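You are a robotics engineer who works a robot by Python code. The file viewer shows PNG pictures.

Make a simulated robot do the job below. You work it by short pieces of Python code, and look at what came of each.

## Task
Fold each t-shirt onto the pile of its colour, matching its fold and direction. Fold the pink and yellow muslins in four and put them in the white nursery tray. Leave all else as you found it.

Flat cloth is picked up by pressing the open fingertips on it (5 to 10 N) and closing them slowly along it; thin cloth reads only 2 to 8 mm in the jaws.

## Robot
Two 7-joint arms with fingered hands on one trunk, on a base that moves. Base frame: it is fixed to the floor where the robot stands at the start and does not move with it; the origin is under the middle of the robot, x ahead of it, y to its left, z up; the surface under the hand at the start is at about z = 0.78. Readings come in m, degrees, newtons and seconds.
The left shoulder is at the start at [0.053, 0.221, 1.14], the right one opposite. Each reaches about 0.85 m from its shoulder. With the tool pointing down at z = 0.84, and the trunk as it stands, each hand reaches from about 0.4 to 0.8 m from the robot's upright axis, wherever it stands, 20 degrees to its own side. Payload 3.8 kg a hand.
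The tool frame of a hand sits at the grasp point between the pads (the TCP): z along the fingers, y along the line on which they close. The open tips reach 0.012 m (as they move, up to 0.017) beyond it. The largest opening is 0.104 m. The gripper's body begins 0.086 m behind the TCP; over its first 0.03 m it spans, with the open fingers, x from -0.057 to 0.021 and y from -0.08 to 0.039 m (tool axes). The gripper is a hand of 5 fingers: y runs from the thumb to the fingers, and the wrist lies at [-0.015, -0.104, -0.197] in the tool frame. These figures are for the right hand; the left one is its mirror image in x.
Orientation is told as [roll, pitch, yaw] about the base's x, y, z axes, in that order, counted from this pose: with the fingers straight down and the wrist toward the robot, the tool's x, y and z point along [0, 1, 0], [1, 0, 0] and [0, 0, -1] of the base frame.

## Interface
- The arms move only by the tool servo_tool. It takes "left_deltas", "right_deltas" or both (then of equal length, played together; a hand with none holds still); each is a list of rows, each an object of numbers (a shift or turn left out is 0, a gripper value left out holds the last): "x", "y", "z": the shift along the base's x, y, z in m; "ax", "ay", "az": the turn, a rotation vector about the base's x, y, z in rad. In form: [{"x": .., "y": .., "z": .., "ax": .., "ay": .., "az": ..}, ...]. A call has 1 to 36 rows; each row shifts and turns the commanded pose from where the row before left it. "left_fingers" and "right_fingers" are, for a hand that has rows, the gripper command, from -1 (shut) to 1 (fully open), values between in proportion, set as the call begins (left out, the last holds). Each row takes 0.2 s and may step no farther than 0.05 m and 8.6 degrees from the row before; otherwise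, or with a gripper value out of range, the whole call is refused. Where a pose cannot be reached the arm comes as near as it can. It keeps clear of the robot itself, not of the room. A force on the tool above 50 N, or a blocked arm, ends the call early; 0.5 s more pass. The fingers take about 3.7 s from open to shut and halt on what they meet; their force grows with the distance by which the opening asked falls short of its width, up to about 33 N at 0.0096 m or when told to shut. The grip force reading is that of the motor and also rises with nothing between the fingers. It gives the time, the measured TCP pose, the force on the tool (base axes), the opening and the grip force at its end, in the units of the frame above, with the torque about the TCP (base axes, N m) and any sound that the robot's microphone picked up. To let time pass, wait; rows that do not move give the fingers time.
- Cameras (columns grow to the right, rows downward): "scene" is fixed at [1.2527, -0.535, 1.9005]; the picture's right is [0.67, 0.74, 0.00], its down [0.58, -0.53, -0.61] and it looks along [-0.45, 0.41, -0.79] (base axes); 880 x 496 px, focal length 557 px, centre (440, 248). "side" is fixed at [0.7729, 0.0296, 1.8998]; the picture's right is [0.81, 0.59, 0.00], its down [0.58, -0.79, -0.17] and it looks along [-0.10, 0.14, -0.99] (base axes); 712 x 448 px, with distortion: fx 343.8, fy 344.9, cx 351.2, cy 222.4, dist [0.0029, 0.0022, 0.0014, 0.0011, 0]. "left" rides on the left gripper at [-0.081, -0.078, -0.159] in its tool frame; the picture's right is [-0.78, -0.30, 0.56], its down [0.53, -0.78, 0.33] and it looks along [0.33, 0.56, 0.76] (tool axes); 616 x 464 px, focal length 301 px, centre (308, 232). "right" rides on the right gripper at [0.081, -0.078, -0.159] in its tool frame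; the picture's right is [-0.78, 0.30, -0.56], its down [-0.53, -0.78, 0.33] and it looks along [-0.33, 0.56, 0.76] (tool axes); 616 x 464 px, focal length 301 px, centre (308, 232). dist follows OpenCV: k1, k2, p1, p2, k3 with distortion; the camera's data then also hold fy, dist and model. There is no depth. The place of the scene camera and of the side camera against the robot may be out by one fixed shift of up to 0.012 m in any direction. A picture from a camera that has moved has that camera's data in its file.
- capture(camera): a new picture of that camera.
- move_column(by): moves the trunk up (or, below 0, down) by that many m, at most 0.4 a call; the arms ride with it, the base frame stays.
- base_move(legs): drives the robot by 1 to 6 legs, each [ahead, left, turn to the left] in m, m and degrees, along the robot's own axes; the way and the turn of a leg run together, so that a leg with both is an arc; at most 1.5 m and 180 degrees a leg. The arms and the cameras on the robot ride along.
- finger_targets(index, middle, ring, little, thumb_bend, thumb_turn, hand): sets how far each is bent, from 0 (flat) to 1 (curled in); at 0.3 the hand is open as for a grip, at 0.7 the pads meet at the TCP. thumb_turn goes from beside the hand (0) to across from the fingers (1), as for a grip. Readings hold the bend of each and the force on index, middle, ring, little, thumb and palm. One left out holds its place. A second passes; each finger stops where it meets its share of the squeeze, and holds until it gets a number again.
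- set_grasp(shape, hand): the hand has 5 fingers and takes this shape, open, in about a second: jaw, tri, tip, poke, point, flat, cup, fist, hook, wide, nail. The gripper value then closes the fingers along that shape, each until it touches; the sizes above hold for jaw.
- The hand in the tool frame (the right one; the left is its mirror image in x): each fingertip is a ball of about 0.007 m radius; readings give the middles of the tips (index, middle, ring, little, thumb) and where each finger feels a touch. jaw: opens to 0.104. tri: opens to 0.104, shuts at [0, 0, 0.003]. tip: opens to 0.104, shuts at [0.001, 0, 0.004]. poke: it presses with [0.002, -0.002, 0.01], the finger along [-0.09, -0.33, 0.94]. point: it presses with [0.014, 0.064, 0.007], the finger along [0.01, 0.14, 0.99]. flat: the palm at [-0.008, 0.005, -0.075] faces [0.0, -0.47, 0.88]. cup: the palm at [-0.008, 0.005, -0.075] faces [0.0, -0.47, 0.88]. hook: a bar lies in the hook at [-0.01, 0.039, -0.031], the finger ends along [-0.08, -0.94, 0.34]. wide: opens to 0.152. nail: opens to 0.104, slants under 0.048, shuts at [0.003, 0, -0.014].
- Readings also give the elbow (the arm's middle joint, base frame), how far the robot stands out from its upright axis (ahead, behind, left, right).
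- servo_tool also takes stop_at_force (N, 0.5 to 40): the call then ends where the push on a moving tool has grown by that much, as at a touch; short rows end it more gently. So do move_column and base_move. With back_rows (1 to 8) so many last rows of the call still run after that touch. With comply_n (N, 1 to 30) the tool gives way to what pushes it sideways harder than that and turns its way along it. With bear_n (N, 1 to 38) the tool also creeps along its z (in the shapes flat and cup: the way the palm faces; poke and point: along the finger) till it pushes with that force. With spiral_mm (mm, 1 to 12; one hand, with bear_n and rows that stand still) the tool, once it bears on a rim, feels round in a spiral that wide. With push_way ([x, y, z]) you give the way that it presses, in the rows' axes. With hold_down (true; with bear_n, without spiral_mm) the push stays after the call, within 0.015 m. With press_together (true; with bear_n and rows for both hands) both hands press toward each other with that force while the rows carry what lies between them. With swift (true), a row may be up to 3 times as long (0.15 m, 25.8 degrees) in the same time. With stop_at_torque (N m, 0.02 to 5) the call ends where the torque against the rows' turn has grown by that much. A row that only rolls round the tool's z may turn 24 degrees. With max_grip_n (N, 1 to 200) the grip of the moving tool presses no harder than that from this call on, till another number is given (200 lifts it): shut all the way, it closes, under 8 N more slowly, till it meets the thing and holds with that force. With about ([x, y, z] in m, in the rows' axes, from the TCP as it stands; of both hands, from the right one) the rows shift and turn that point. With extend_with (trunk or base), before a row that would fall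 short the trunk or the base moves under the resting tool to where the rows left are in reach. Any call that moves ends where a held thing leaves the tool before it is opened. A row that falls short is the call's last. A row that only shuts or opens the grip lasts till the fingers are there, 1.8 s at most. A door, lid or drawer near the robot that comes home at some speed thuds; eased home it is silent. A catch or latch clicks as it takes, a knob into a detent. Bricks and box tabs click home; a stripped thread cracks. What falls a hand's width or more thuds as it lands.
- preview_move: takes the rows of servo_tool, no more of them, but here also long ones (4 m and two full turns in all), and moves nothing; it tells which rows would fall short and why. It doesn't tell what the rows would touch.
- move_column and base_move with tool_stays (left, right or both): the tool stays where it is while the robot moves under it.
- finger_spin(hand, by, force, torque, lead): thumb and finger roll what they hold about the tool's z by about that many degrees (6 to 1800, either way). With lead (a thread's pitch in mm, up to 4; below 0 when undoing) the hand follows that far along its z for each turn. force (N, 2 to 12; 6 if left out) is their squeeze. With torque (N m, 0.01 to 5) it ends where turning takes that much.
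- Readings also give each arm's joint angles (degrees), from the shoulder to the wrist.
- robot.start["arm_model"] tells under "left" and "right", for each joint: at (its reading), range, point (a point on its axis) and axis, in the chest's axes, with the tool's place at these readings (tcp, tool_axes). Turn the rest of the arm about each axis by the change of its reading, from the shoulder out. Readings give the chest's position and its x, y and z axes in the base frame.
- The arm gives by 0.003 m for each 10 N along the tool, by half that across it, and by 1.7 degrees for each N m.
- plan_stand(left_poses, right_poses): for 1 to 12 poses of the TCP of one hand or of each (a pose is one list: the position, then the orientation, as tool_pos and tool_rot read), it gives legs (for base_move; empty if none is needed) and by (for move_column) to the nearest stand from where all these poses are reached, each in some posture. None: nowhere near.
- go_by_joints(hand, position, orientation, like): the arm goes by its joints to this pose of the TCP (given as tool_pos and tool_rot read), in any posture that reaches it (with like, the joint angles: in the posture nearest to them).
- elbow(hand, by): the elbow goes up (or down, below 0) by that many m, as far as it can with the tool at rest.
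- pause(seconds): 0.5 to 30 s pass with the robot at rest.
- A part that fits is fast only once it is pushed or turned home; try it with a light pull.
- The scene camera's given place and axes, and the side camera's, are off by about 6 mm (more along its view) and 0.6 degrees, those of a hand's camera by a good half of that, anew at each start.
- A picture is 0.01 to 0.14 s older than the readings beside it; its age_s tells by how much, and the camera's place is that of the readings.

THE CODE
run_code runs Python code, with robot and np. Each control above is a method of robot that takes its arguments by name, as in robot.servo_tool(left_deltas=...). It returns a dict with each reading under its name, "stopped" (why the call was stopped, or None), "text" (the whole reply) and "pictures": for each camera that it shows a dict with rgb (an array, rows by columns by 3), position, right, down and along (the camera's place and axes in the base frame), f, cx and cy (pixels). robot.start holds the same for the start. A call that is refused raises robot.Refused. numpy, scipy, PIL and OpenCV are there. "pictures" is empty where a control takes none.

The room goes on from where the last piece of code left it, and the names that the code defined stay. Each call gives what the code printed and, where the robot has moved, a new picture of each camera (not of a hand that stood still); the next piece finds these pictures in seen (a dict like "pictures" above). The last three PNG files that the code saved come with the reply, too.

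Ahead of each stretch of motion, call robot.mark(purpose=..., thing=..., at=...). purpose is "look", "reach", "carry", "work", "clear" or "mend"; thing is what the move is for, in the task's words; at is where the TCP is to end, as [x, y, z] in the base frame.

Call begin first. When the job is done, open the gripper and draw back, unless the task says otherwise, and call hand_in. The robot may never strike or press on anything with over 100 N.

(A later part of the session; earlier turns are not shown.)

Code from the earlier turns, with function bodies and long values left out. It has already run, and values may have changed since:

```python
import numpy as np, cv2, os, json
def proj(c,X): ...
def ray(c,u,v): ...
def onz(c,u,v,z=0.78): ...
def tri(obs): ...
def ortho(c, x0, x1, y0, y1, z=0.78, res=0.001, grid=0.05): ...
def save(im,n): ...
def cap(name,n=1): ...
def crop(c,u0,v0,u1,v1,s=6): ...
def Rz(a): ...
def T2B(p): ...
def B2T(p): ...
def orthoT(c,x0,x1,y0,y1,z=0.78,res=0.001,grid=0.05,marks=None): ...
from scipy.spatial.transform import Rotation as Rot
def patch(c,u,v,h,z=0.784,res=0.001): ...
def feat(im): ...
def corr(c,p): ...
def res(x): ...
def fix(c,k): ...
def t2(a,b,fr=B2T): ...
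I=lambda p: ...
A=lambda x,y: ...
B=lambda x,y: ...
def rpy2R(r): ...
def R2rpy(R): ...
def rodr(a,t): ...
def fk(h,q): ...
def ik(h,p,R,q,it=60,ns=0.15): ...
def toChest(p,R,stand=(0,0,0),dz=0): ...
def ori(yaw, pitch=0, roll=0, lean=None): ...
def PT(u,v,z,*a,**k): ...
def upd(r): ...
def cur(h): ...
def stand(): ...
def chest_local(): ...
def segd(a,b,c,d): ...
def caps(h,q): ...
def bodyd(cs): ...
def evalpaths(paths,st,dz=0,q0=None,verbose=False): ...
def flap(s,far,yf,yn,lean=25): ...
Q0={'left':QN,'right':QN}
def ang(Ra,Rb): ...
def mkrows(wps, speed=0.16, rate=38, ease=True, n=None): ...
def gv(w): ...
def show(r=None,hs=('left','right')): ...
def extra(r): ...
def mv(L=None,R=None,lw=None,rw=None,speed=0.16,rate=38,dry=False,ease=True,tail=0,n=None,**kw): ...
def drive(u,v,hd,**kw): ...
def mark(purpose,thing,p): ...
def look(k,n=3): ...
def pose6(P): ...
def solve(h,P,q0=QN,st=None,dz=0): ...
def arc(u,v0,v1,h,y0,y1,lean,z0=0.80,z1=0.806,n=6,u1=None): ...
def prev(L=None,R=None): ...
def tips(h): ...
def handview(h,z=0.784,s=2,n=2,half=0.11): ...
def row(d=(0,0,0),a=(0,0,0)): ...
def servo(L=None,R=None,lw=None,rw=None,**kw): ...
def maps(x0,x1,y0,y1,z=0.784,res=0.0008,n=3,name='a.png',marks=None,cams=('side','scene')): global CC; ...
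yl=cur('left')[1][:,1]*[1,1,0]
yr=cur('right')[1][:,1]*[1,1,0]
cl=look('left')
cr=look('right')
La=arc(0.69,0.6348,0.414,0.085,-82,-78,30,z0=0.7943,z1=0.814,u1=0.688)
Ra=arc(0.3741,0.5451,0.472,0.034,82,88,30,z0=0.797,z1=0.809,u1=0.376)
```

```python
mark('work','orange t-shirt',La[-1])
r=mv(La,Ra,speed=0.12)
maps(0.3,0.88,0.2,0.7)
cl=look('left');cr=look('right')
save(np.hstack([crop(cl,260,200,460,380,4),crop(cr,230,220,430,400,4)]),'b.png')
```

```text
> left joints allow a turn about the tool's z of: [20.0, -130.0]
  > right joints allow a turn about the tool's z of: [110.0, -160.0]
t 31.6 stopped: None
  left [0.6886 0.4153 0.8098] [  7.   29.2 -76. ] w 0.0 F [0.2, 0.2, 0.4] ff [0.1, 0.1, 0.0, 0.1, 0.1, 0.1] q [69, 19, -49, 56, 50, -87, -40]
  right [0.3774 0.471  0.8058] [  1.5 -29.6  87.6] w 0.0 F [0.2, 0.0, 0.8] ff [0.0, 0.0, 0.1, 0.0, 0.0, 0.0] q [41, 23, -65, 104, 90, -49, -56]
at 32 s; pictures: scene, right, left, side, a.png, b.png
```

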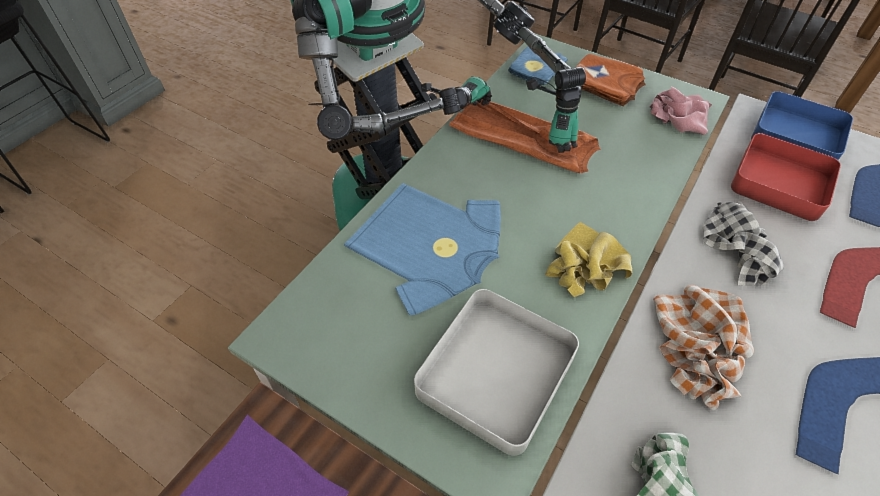

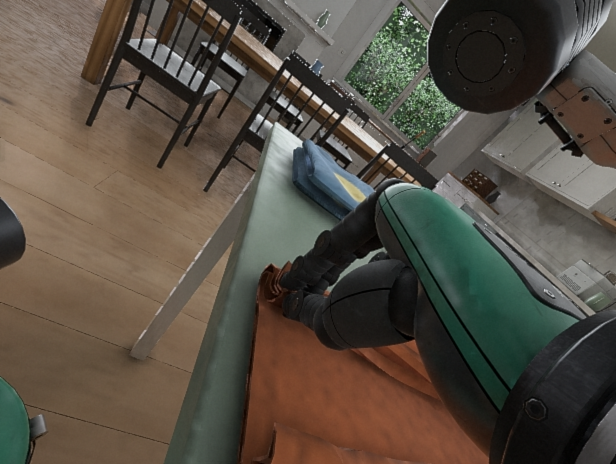

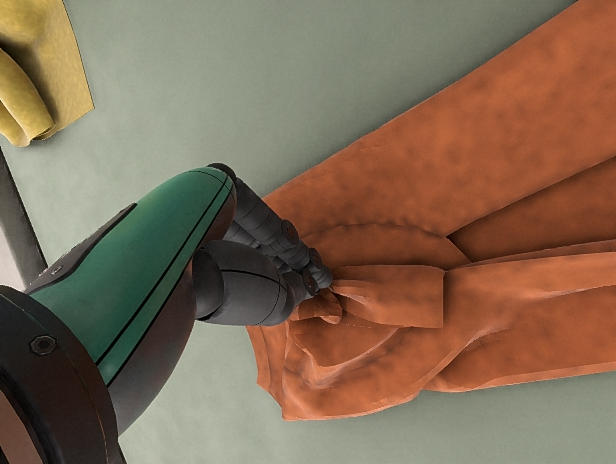

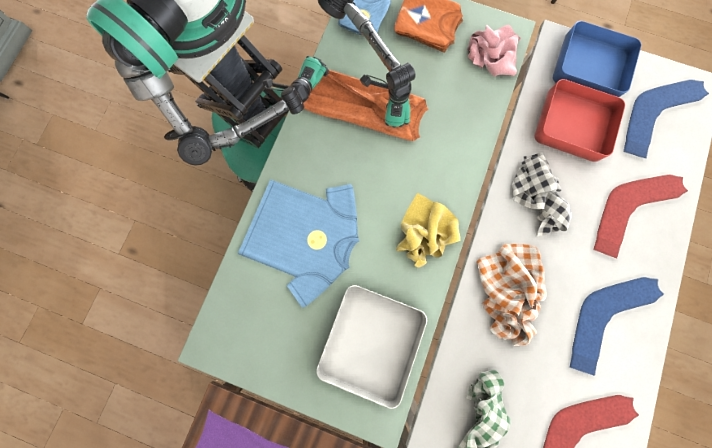

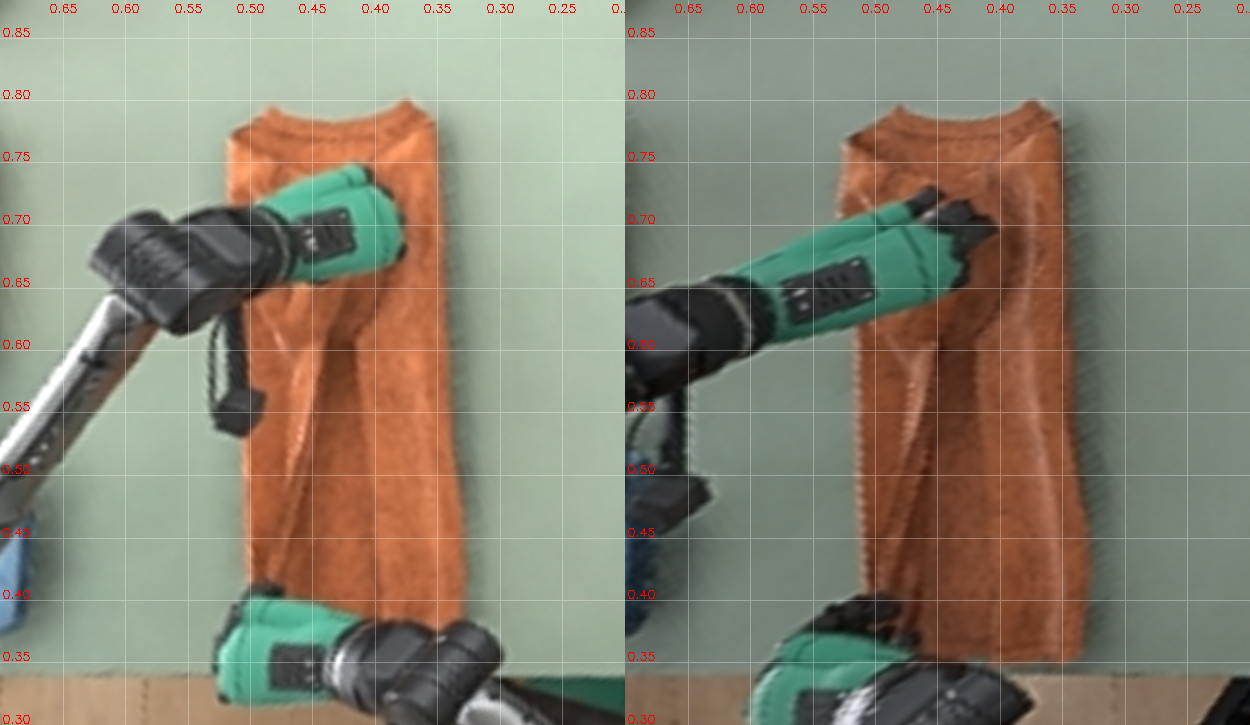

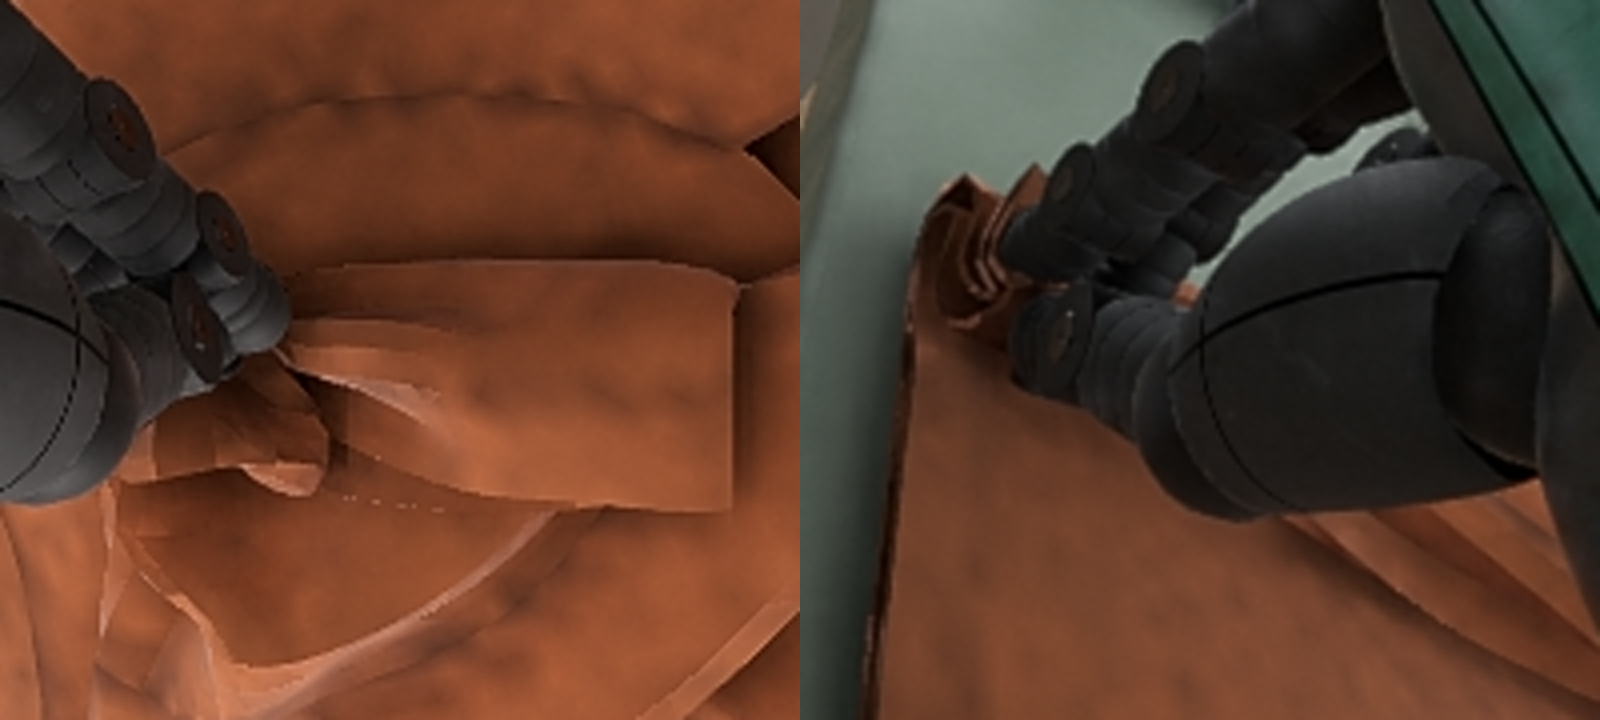

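```python
mark('clear','orange t-shirt',[0.685,0.40,0.81])
r=mv([PT(0.686,0.411,0.811,-78,lean=(0,-1,8))],[PT(0.377,0.467,0.807,87,lean=(0,-1,12))],lw=0.03,rw=0.03,n=4)
maps(0.3,0.88,0.2,0.7)
cl=look('left');cr=look('right')
save(np.hstack([crop(cl,260,200,500,420,4),crop(cr,210,200,450,420,4)]),'b.png')
```

```text
> left joints allow a turn about the tool's z of: [30.0, -160.0]
  > right joints allow a turn about the tool's z of: [120.0, -160.0]
t 32.9 stopped: None
  left [0.6853 0.4105 0.8115] [  1.5   8.2 -78.1] w 0.0291 F [0.4, 0.1, 0.2] ff [0.0, 0.0, 0.1, 0.1, 0.0, 0.0] q [60, 26, -38, 65, 64, -78, -45]
  right [0.3768 0.4665 0.8072] [  0.6 -12.2  87. ] w 0.0314 F [-0.1, -0.1, -0.1] ff [0.0, 0.0, 0.0, 0.0, 0.1, 0.0] q [52, 20, -72, 107, 73, -56, -32]
at 33 s; pictures: scene, right, left, side, a.png, b.png
```

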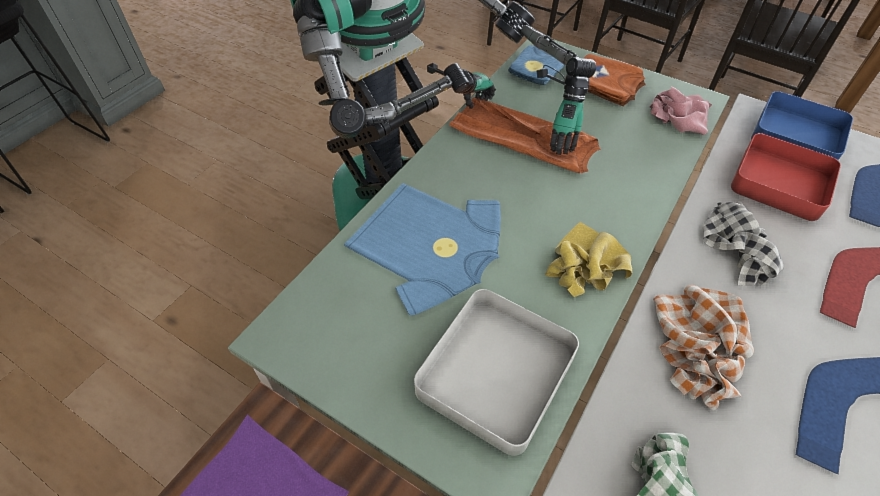

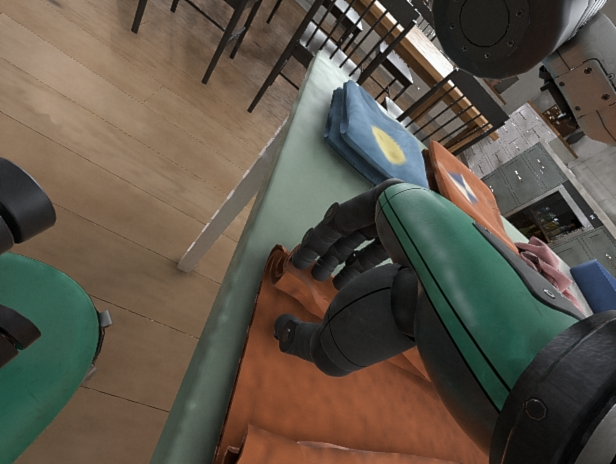

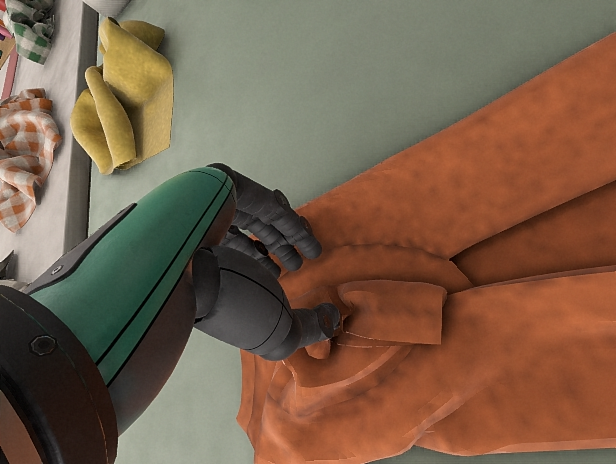

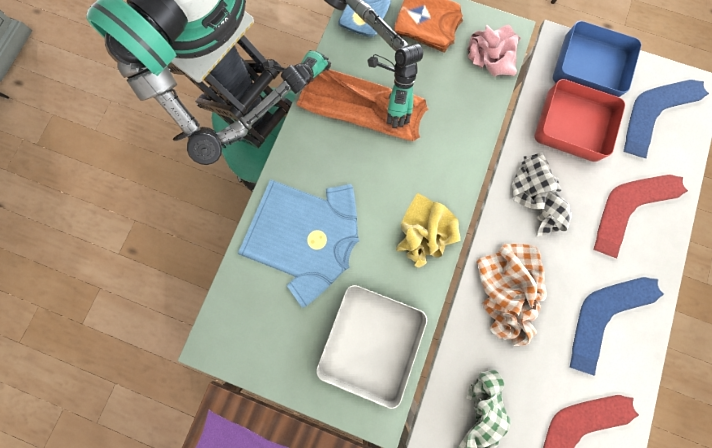

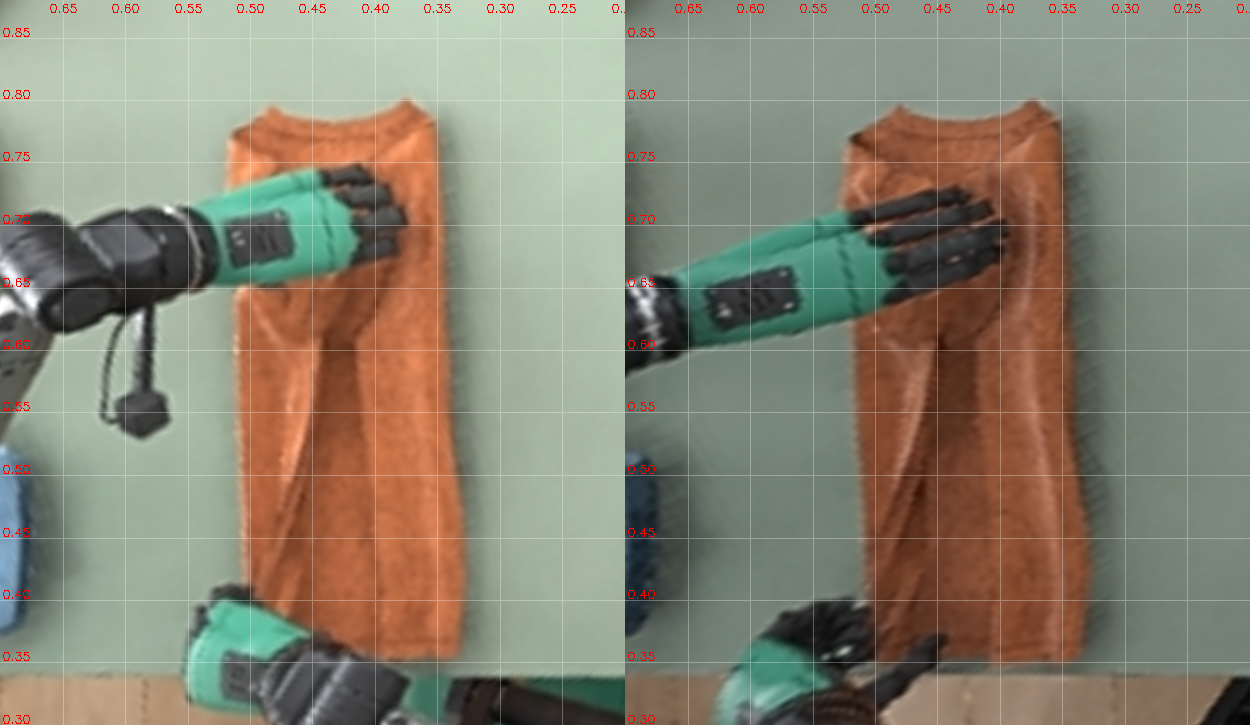

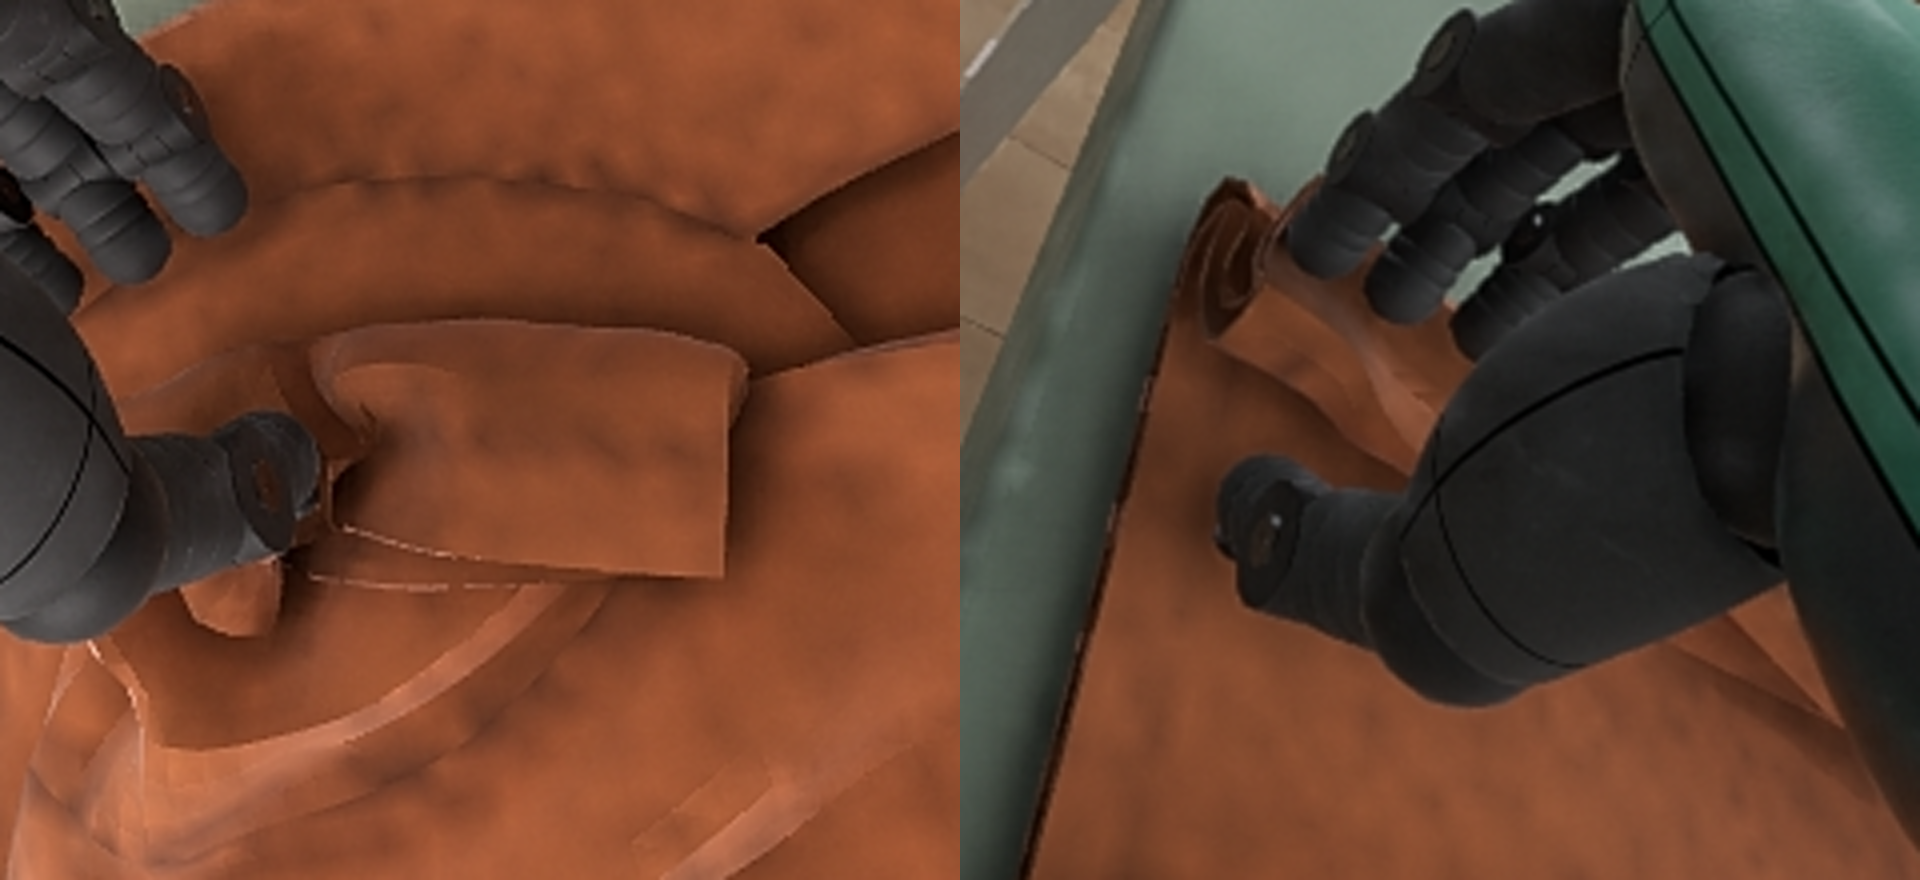

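```python
Lb=[PT(0.684,0.395,0.811,-78,lean=(0,1,6)),PT(0.683,0.37,0.812,-78,lean=(0,1,10)),PT(0.683,0.345,0.82,-76,lean=(0,1,10)),PT(0.685,0.335,0.85,-72,lean=(0,1,5))]
Rb=[PT(0.378,0.452,0.8055,87,lean=(0,1,3)),PT(0.379,0.428,0.8065,87,lean=(0,1,8)),PT(0.38,0.405,0.813,86,lean=(0,1,8)),PT(0.385,0.395,0.845,82,lean=(0,1,3))]
mark('work','orange t-shirt',Lb[-1])
r=mv(Lb,Rb,speed=0.08)
maps(0.3,0.88,0.2,0.7)
cl=look('left');cr=look('right')
save(np.hstack([crop(cl,200,200,560,464,3),crop(cr,180,150,480,414,3)]),'b.png')
```

```text
> left joints allow a turn about the tool's z of: [40.0, -150.0]
  > right joints allow a turn about the tool's z of: [90.0, -170.0]
t 35.3 stopped: None
  left [0.6856 0.3352 0.8499] [ -1.7  -5.1 -71.8] w 0.0291 F [0.3, 0.2, -0.4] ff [0.0, 0.0, 0.0, 0.0, 0.1, 0.1] q [58, 22, -34, 68, 66, -70, -37]
  right [0.3848 0.3951 0.8445] [-0.5  3.1 81.8] w 0.0316 F [0.1, 0.0, 0.1] ff [0.0, 0.1, 0.0, 0.0, 0.0, 0.1] q [61, 25, -71, 115, 69, -72, -18]
at 35 s; pictures: scene, right, left, side, a.png, b.png
```

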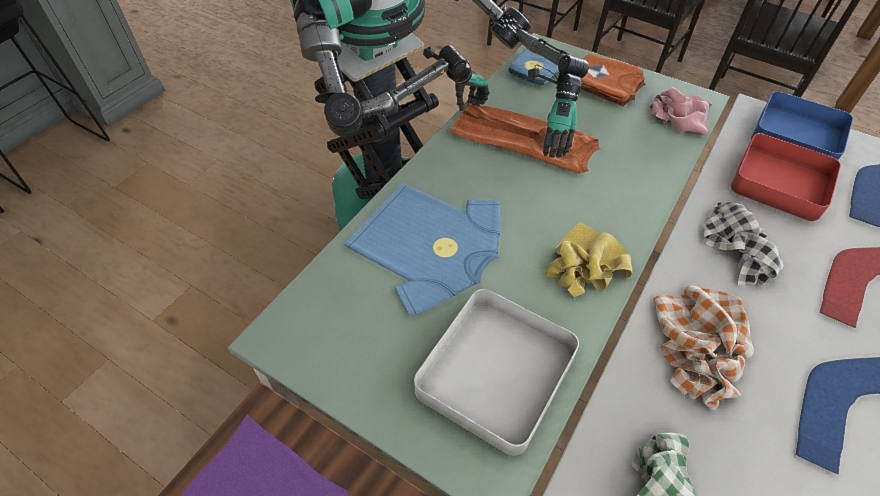

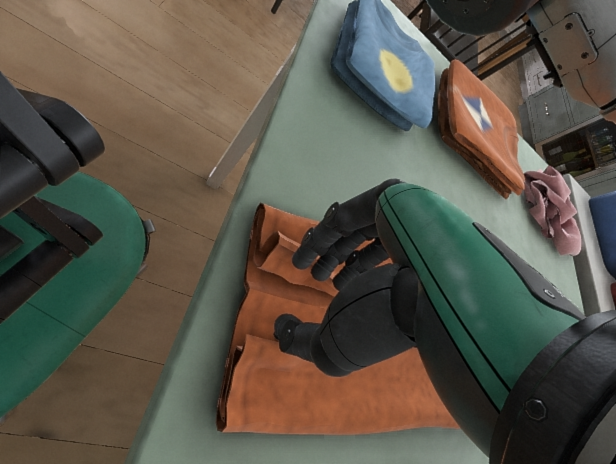

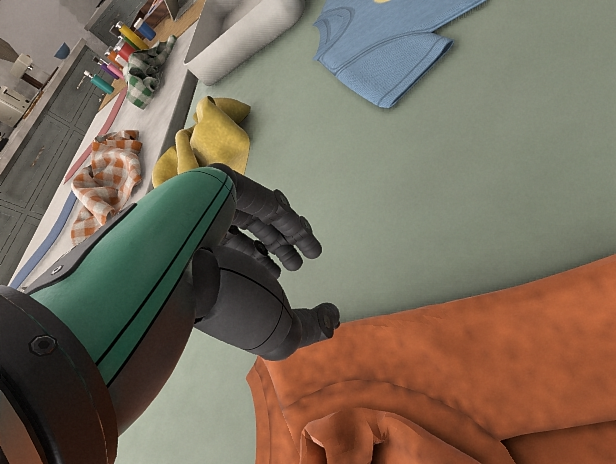

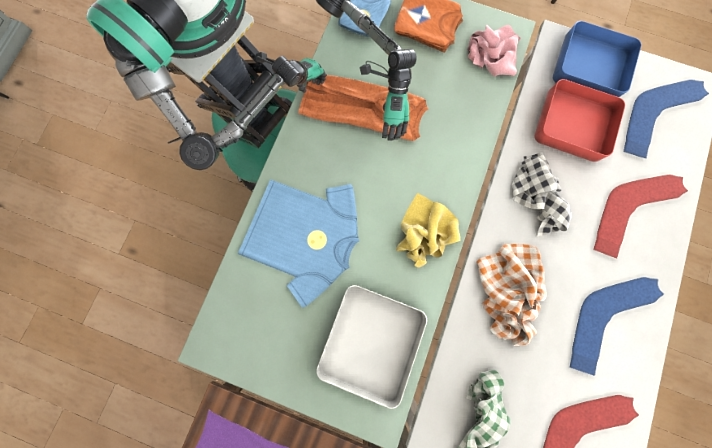

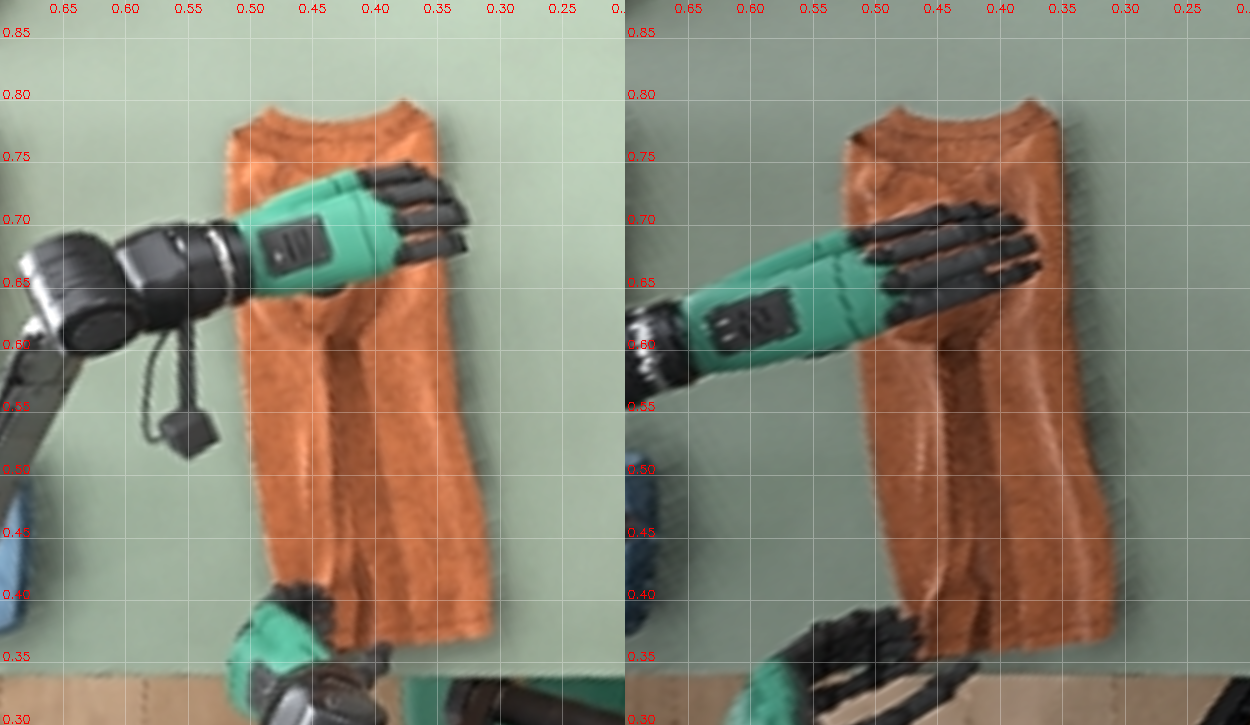

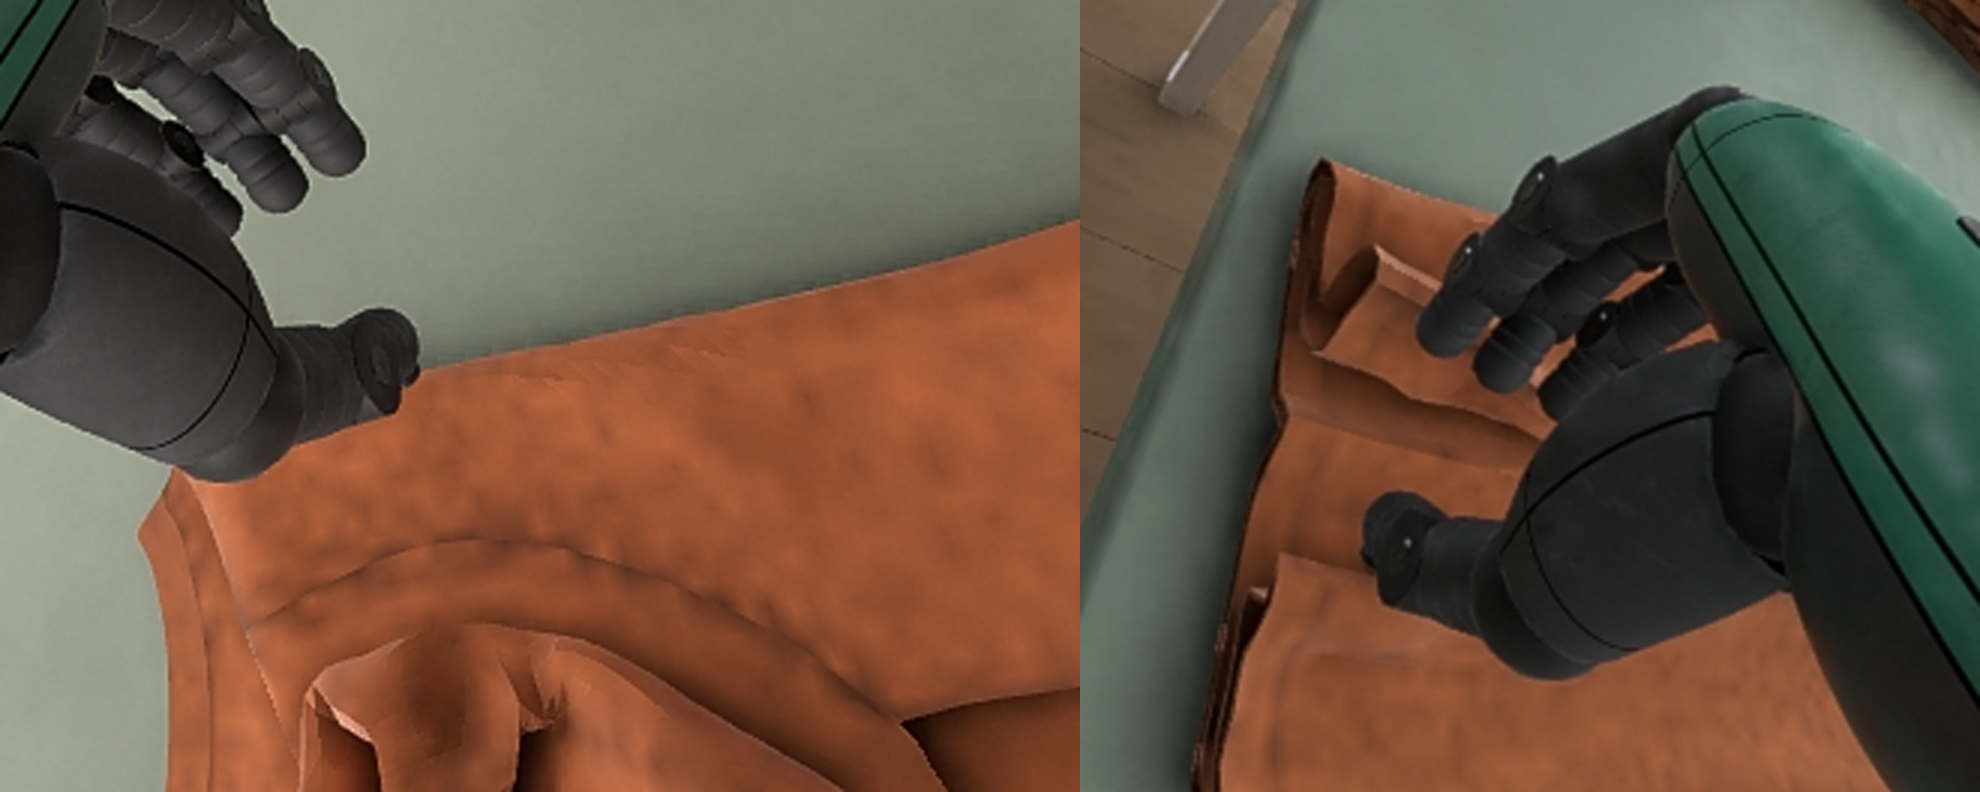

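```python
def emu(P,st):
    s=stand();Rr=Rz(np.radians(s[2]-st[2]))
    return (Rr@(P[0]-[st[0],st[1],0])+[s[0],s[1],0],Rr@P[1])
def prevs(st,L=None,R=None,tips_=False):
    a={}
    for h,w in(('left',L),('right',R)):
        if w is None: continue
        w=[cur(h)]+[emu(P,st) for P in w]
        a[h+'_deltas']=[dict(zip(['x','y','z','ax','ay','az'],[float(z) for z in np.r_[T2B(b[0]-a_[0]),T2B(Rot.from_matrix(b[1]@a_[1].T).as_rotvec())]])) for a_,b in zip(w[:-1],w[1:])]
    t=robot.preview_move(**a)['text']
    print(st,'\n'.join(l for l in t.split('\n') if tips_ or 'fingertips' not in l))
def arcu(u0,u1,v0,v1,h,y0,y1,lean,z0,z1,n=6,roll=0):
    out=[];s=np.sign(u1-u0)
    for a in np.linspace(0,np.pi,n+1)[1:]:
        f=(1-np.cos(a))/2;g=a/np.pi
        out.append(PT(u0+(u1-u0)*f,v0+(v1-v0)*f,z0+(z1-z0)*g+h*np.sin(a),y0+(y1-y0)*g,roll=roll,lean=(s,0,lean*g)))
    return out
print(R2rpy(ori(0,roll=5)),ori(0,roll=5)@[0,0,-1])
for st,lean in [((0.07,0.42,0),0),((0.05,0.42,0),10),((0.09,0.42,0),0)]:
    Lc=[PT(0.70,0.55,0.88,-45),PT(0.778,0.494,0.83,-28,roll=-4),PT(0.778,0.494,0.795,-28,roll=-4)]+arcu(0.772,0.368,0.494,0.452,0.13,-28,-35,lean,0.795,0.812,roll=-4)
    Rc=[PT(0.60,0.32,0.88,50),PT(0.782,0.366,0.83,28,roll=4),PT(0.782,0.366,0.795,28,roll=4)]+arcu(0.776,0.38,0.366,0.324,0.13,28,40,lean,0.795,0.812,roll=4)
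    prevs(st,Lc,Rc)
    print({k:float(x) for k,x in evalpaths({'left':Lc,'right':Rc},st,0,Q0).items()})
```

```text
[5. 0. 0.] [ 0.         -0.08715574  0.9961947 ]
(0.07, 0.42, 0) left hand would fall short: row 8, 9 (row 8: joint 4 at its end (1 is at the shoulder); short by 0.023 m and 0.0 degrees; the last pose is in reach with the trunk moved by 0.05 m; with extend_with the robot looks for a place from which the rows are in reach)
right hand would fall short: row 8, 9 (row 8: joint 4 at its end (1 is at the shoulder); short by 0.029 m and 1.0 degrees; the last pose is in reach with the trunk moved by 0.05 m; with extend_with the robot looks for a place from which the rows are in reach)
{'mg': 1.0, 'er': 0.044, 'body': 0.044, 'arms': 0.028, 'elb': 0.98}
(0.05, 0.42, 0) left hand would fall short: row 8, 9 (row 8: joint 4 at its end (1 is at the shoulder); short by 0.029 m and 1.0 degrees; the last pose is in reach with the trunk moved by 0.05 m; with extend_with the robot looks for a place from which the rows are in reach)
right hand would fall short: row 8, 9 (row 8: joint 4 at its end (1 is at the shoulder); short by 0.033 m and 1.0 degrees; the last pose is in reach with the trunk moved by 0.05 m; with extend_with the robot looks for a place from which the rows are in reach)
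{'mg': 1.0, 'er': 0.053, 'body': 0.042, 'arms': 0.028, 'elb': 0.97}
(0.09, 0.42, 0) left hand would fall short: row 8, 9 (row 8: joint 4 at its end (1 is at the shoulder); short by 0.054 m and 1.0 degrees; the last pose is in reach with the trunk moved by 0.05 m; with extend_with the robot looks for a place from which the rows are in reach)
right hand would fall short: row 8, 9 (row 8: joint 4 at its end (1 is at the shoulder); short by 0.055 m and 1.0 degrees; the last pose is in reach with the trunk moved by 0.05 m; with extend_with the robot looks for a place from which the rows are in reach)
{'mg': 1.0, 'er': 0.083, 'body': 0.043, 'arms': 0.028, 'elb': 0.98}
at 35 s; pictures: scene, side
```

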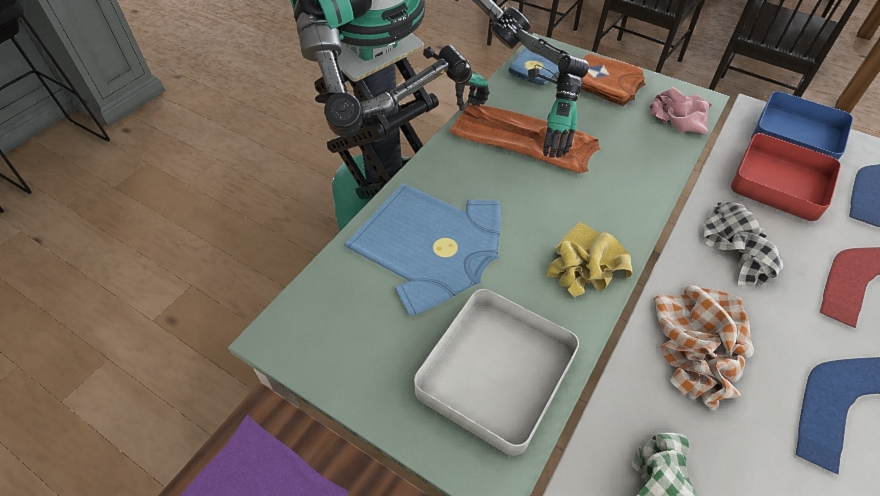

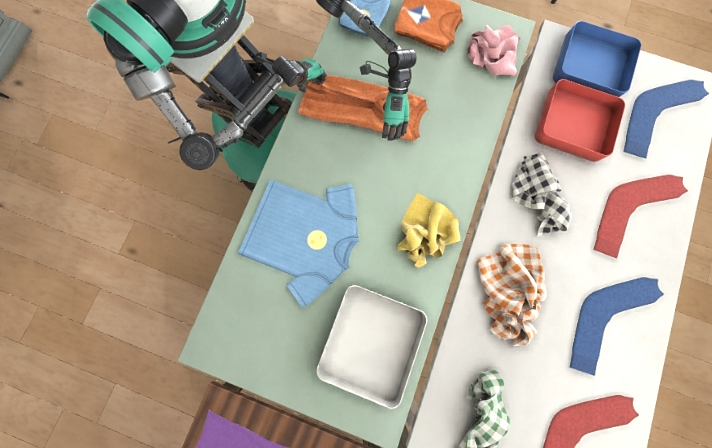

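```python
mark('reach','orange t-shirt',[0.78,0.497,0.80])
r=drive(0.07,0.425,0)
maps(0.3,0.88,0.2,0.7)
Lc=[PT(0.75,0.52,0.855,-38,roll=-3),PT(0.777,0.497,0.835,-21,roll=-6),PT(0.777,0.497,0.818,-21,roll=-6)]
Rc=[PT(0.60,0.38,0.875,50,roll=3),PT(0.775,0.368,0.84,21,roll=6),PT(0.781,0.368,0.818,21,roll=6)]
mv(Lc,Rc,dry=True)
```

```text
stand [0.072 0.427 0.05 ]
t 37.1 stopped: None
  left [0.7112 0.5355 0.8494] [ -1.6  -5.  -56.1] w 0.0291 F [0.2, 0.1, -0.3] ff [0.1, 0.0, 0.0, 0.0, 0.1, 0.1] q [58, 22, -34, 68, 66, -71, -37]
  right [0.4054 0.5123 0.8445] [-0.5  3.2 97.7] w 0.0316 F [0.1, 0.0, 0.0] ff [0.1, 0.0, 0.0, 0.0, 0.0, 0.0] q [61, 25, -71, 115, 69, -72, -18]
rows 15 {'mg': 28.0, 'er': 0.0, 'body': 0.093, 'arms': 0.016, 'elb': 0.99}
every row is in reach
left fingertips at the last pose, as now bent (base frame): [[0.64, 0.675, 0.815], [0.642, 0.692, 0.814], [0.643, 0.709, 0.815], [0.647, 0.724, 0.826], [0.595, 0.685, 0.816]]
right fingertips at the last pose, as now bent (base frame): [[0.671, 0.578, 0.815], [0.681, 0.564, 0.814], [0.691, 0.55, 0.816], [0.702, 0.54, 0.826], [0.638, 0.546, 0.816]]
at 37 s; pictures: scene, right, left, side, a.png
```

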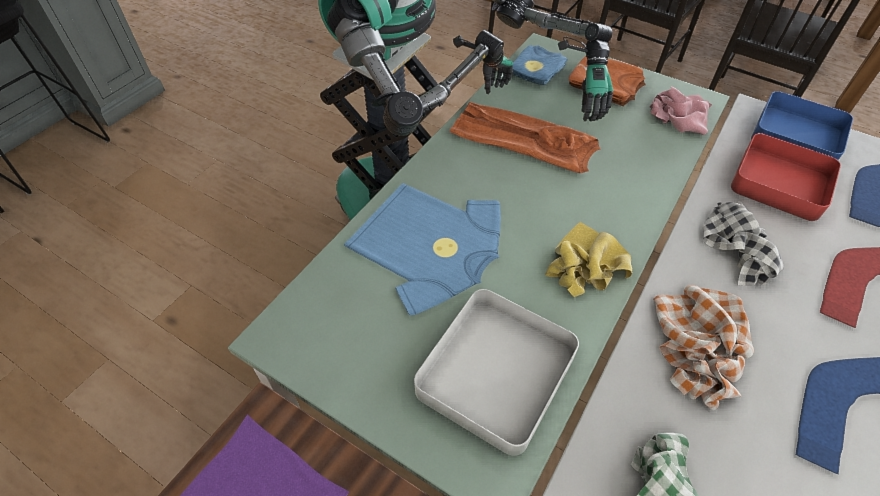

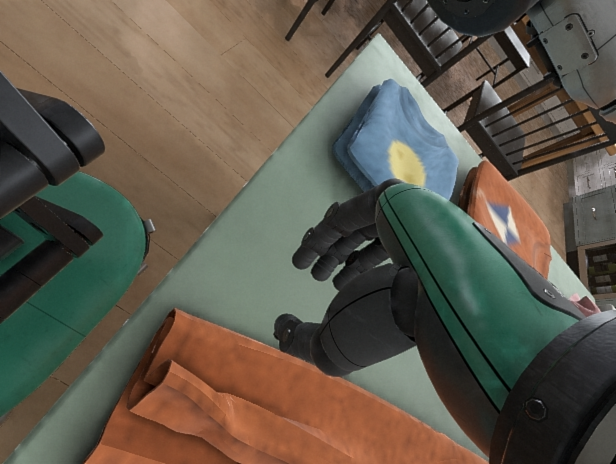

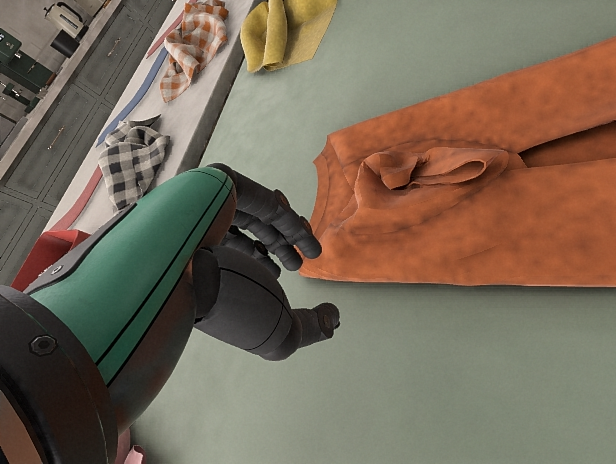

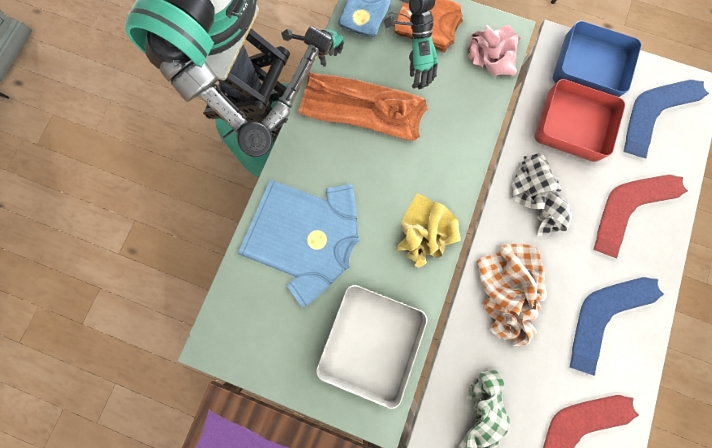

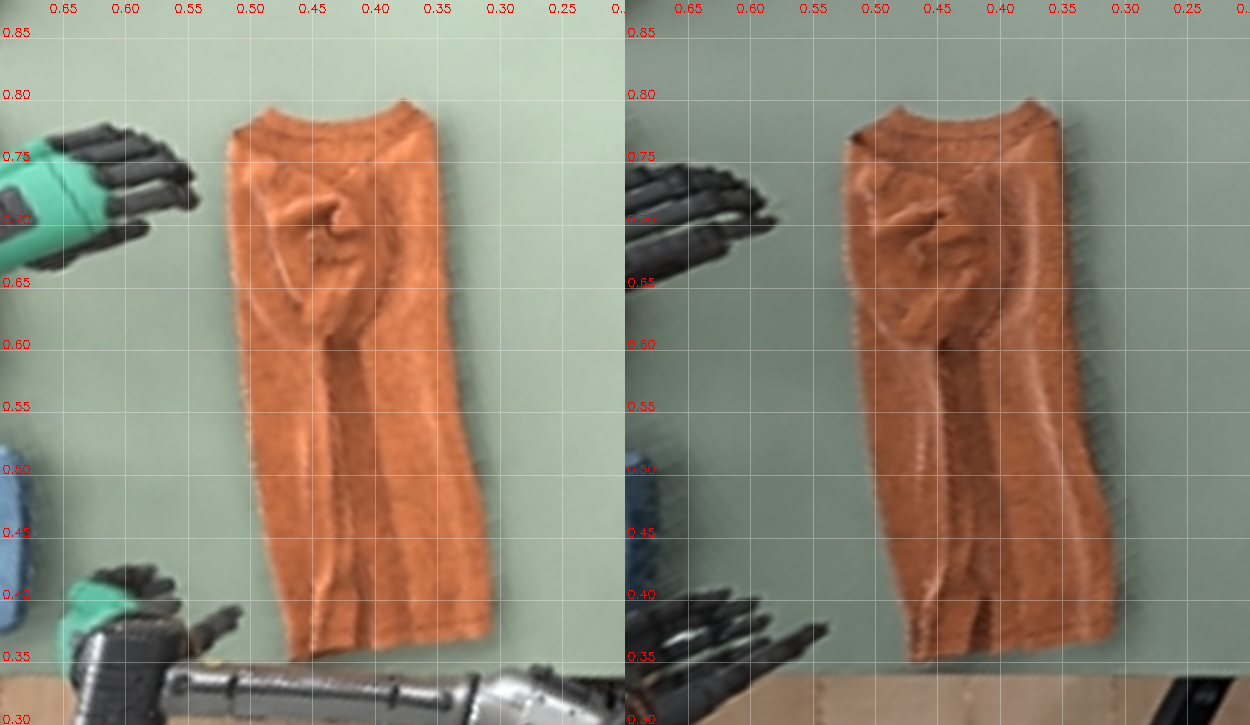

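```python
cl=look('left',5)
save(crop(cl,290,100,560,300,6),'a.png')
save(np.hstack([orthoT(cl,0.57,0.82,0.33,0.55,z=0.797,res=0.0004),orthoT(CC['scene'],0.57,0.82,0.33,0.55,z=0.797,res=0.0004),orthoT(CC['side'],0.57,0.82,0.33,0.55,z=0.797,res=0.0004)]),'b.png')
```

```text
at 37 s; pictures: a.png, b.png
```

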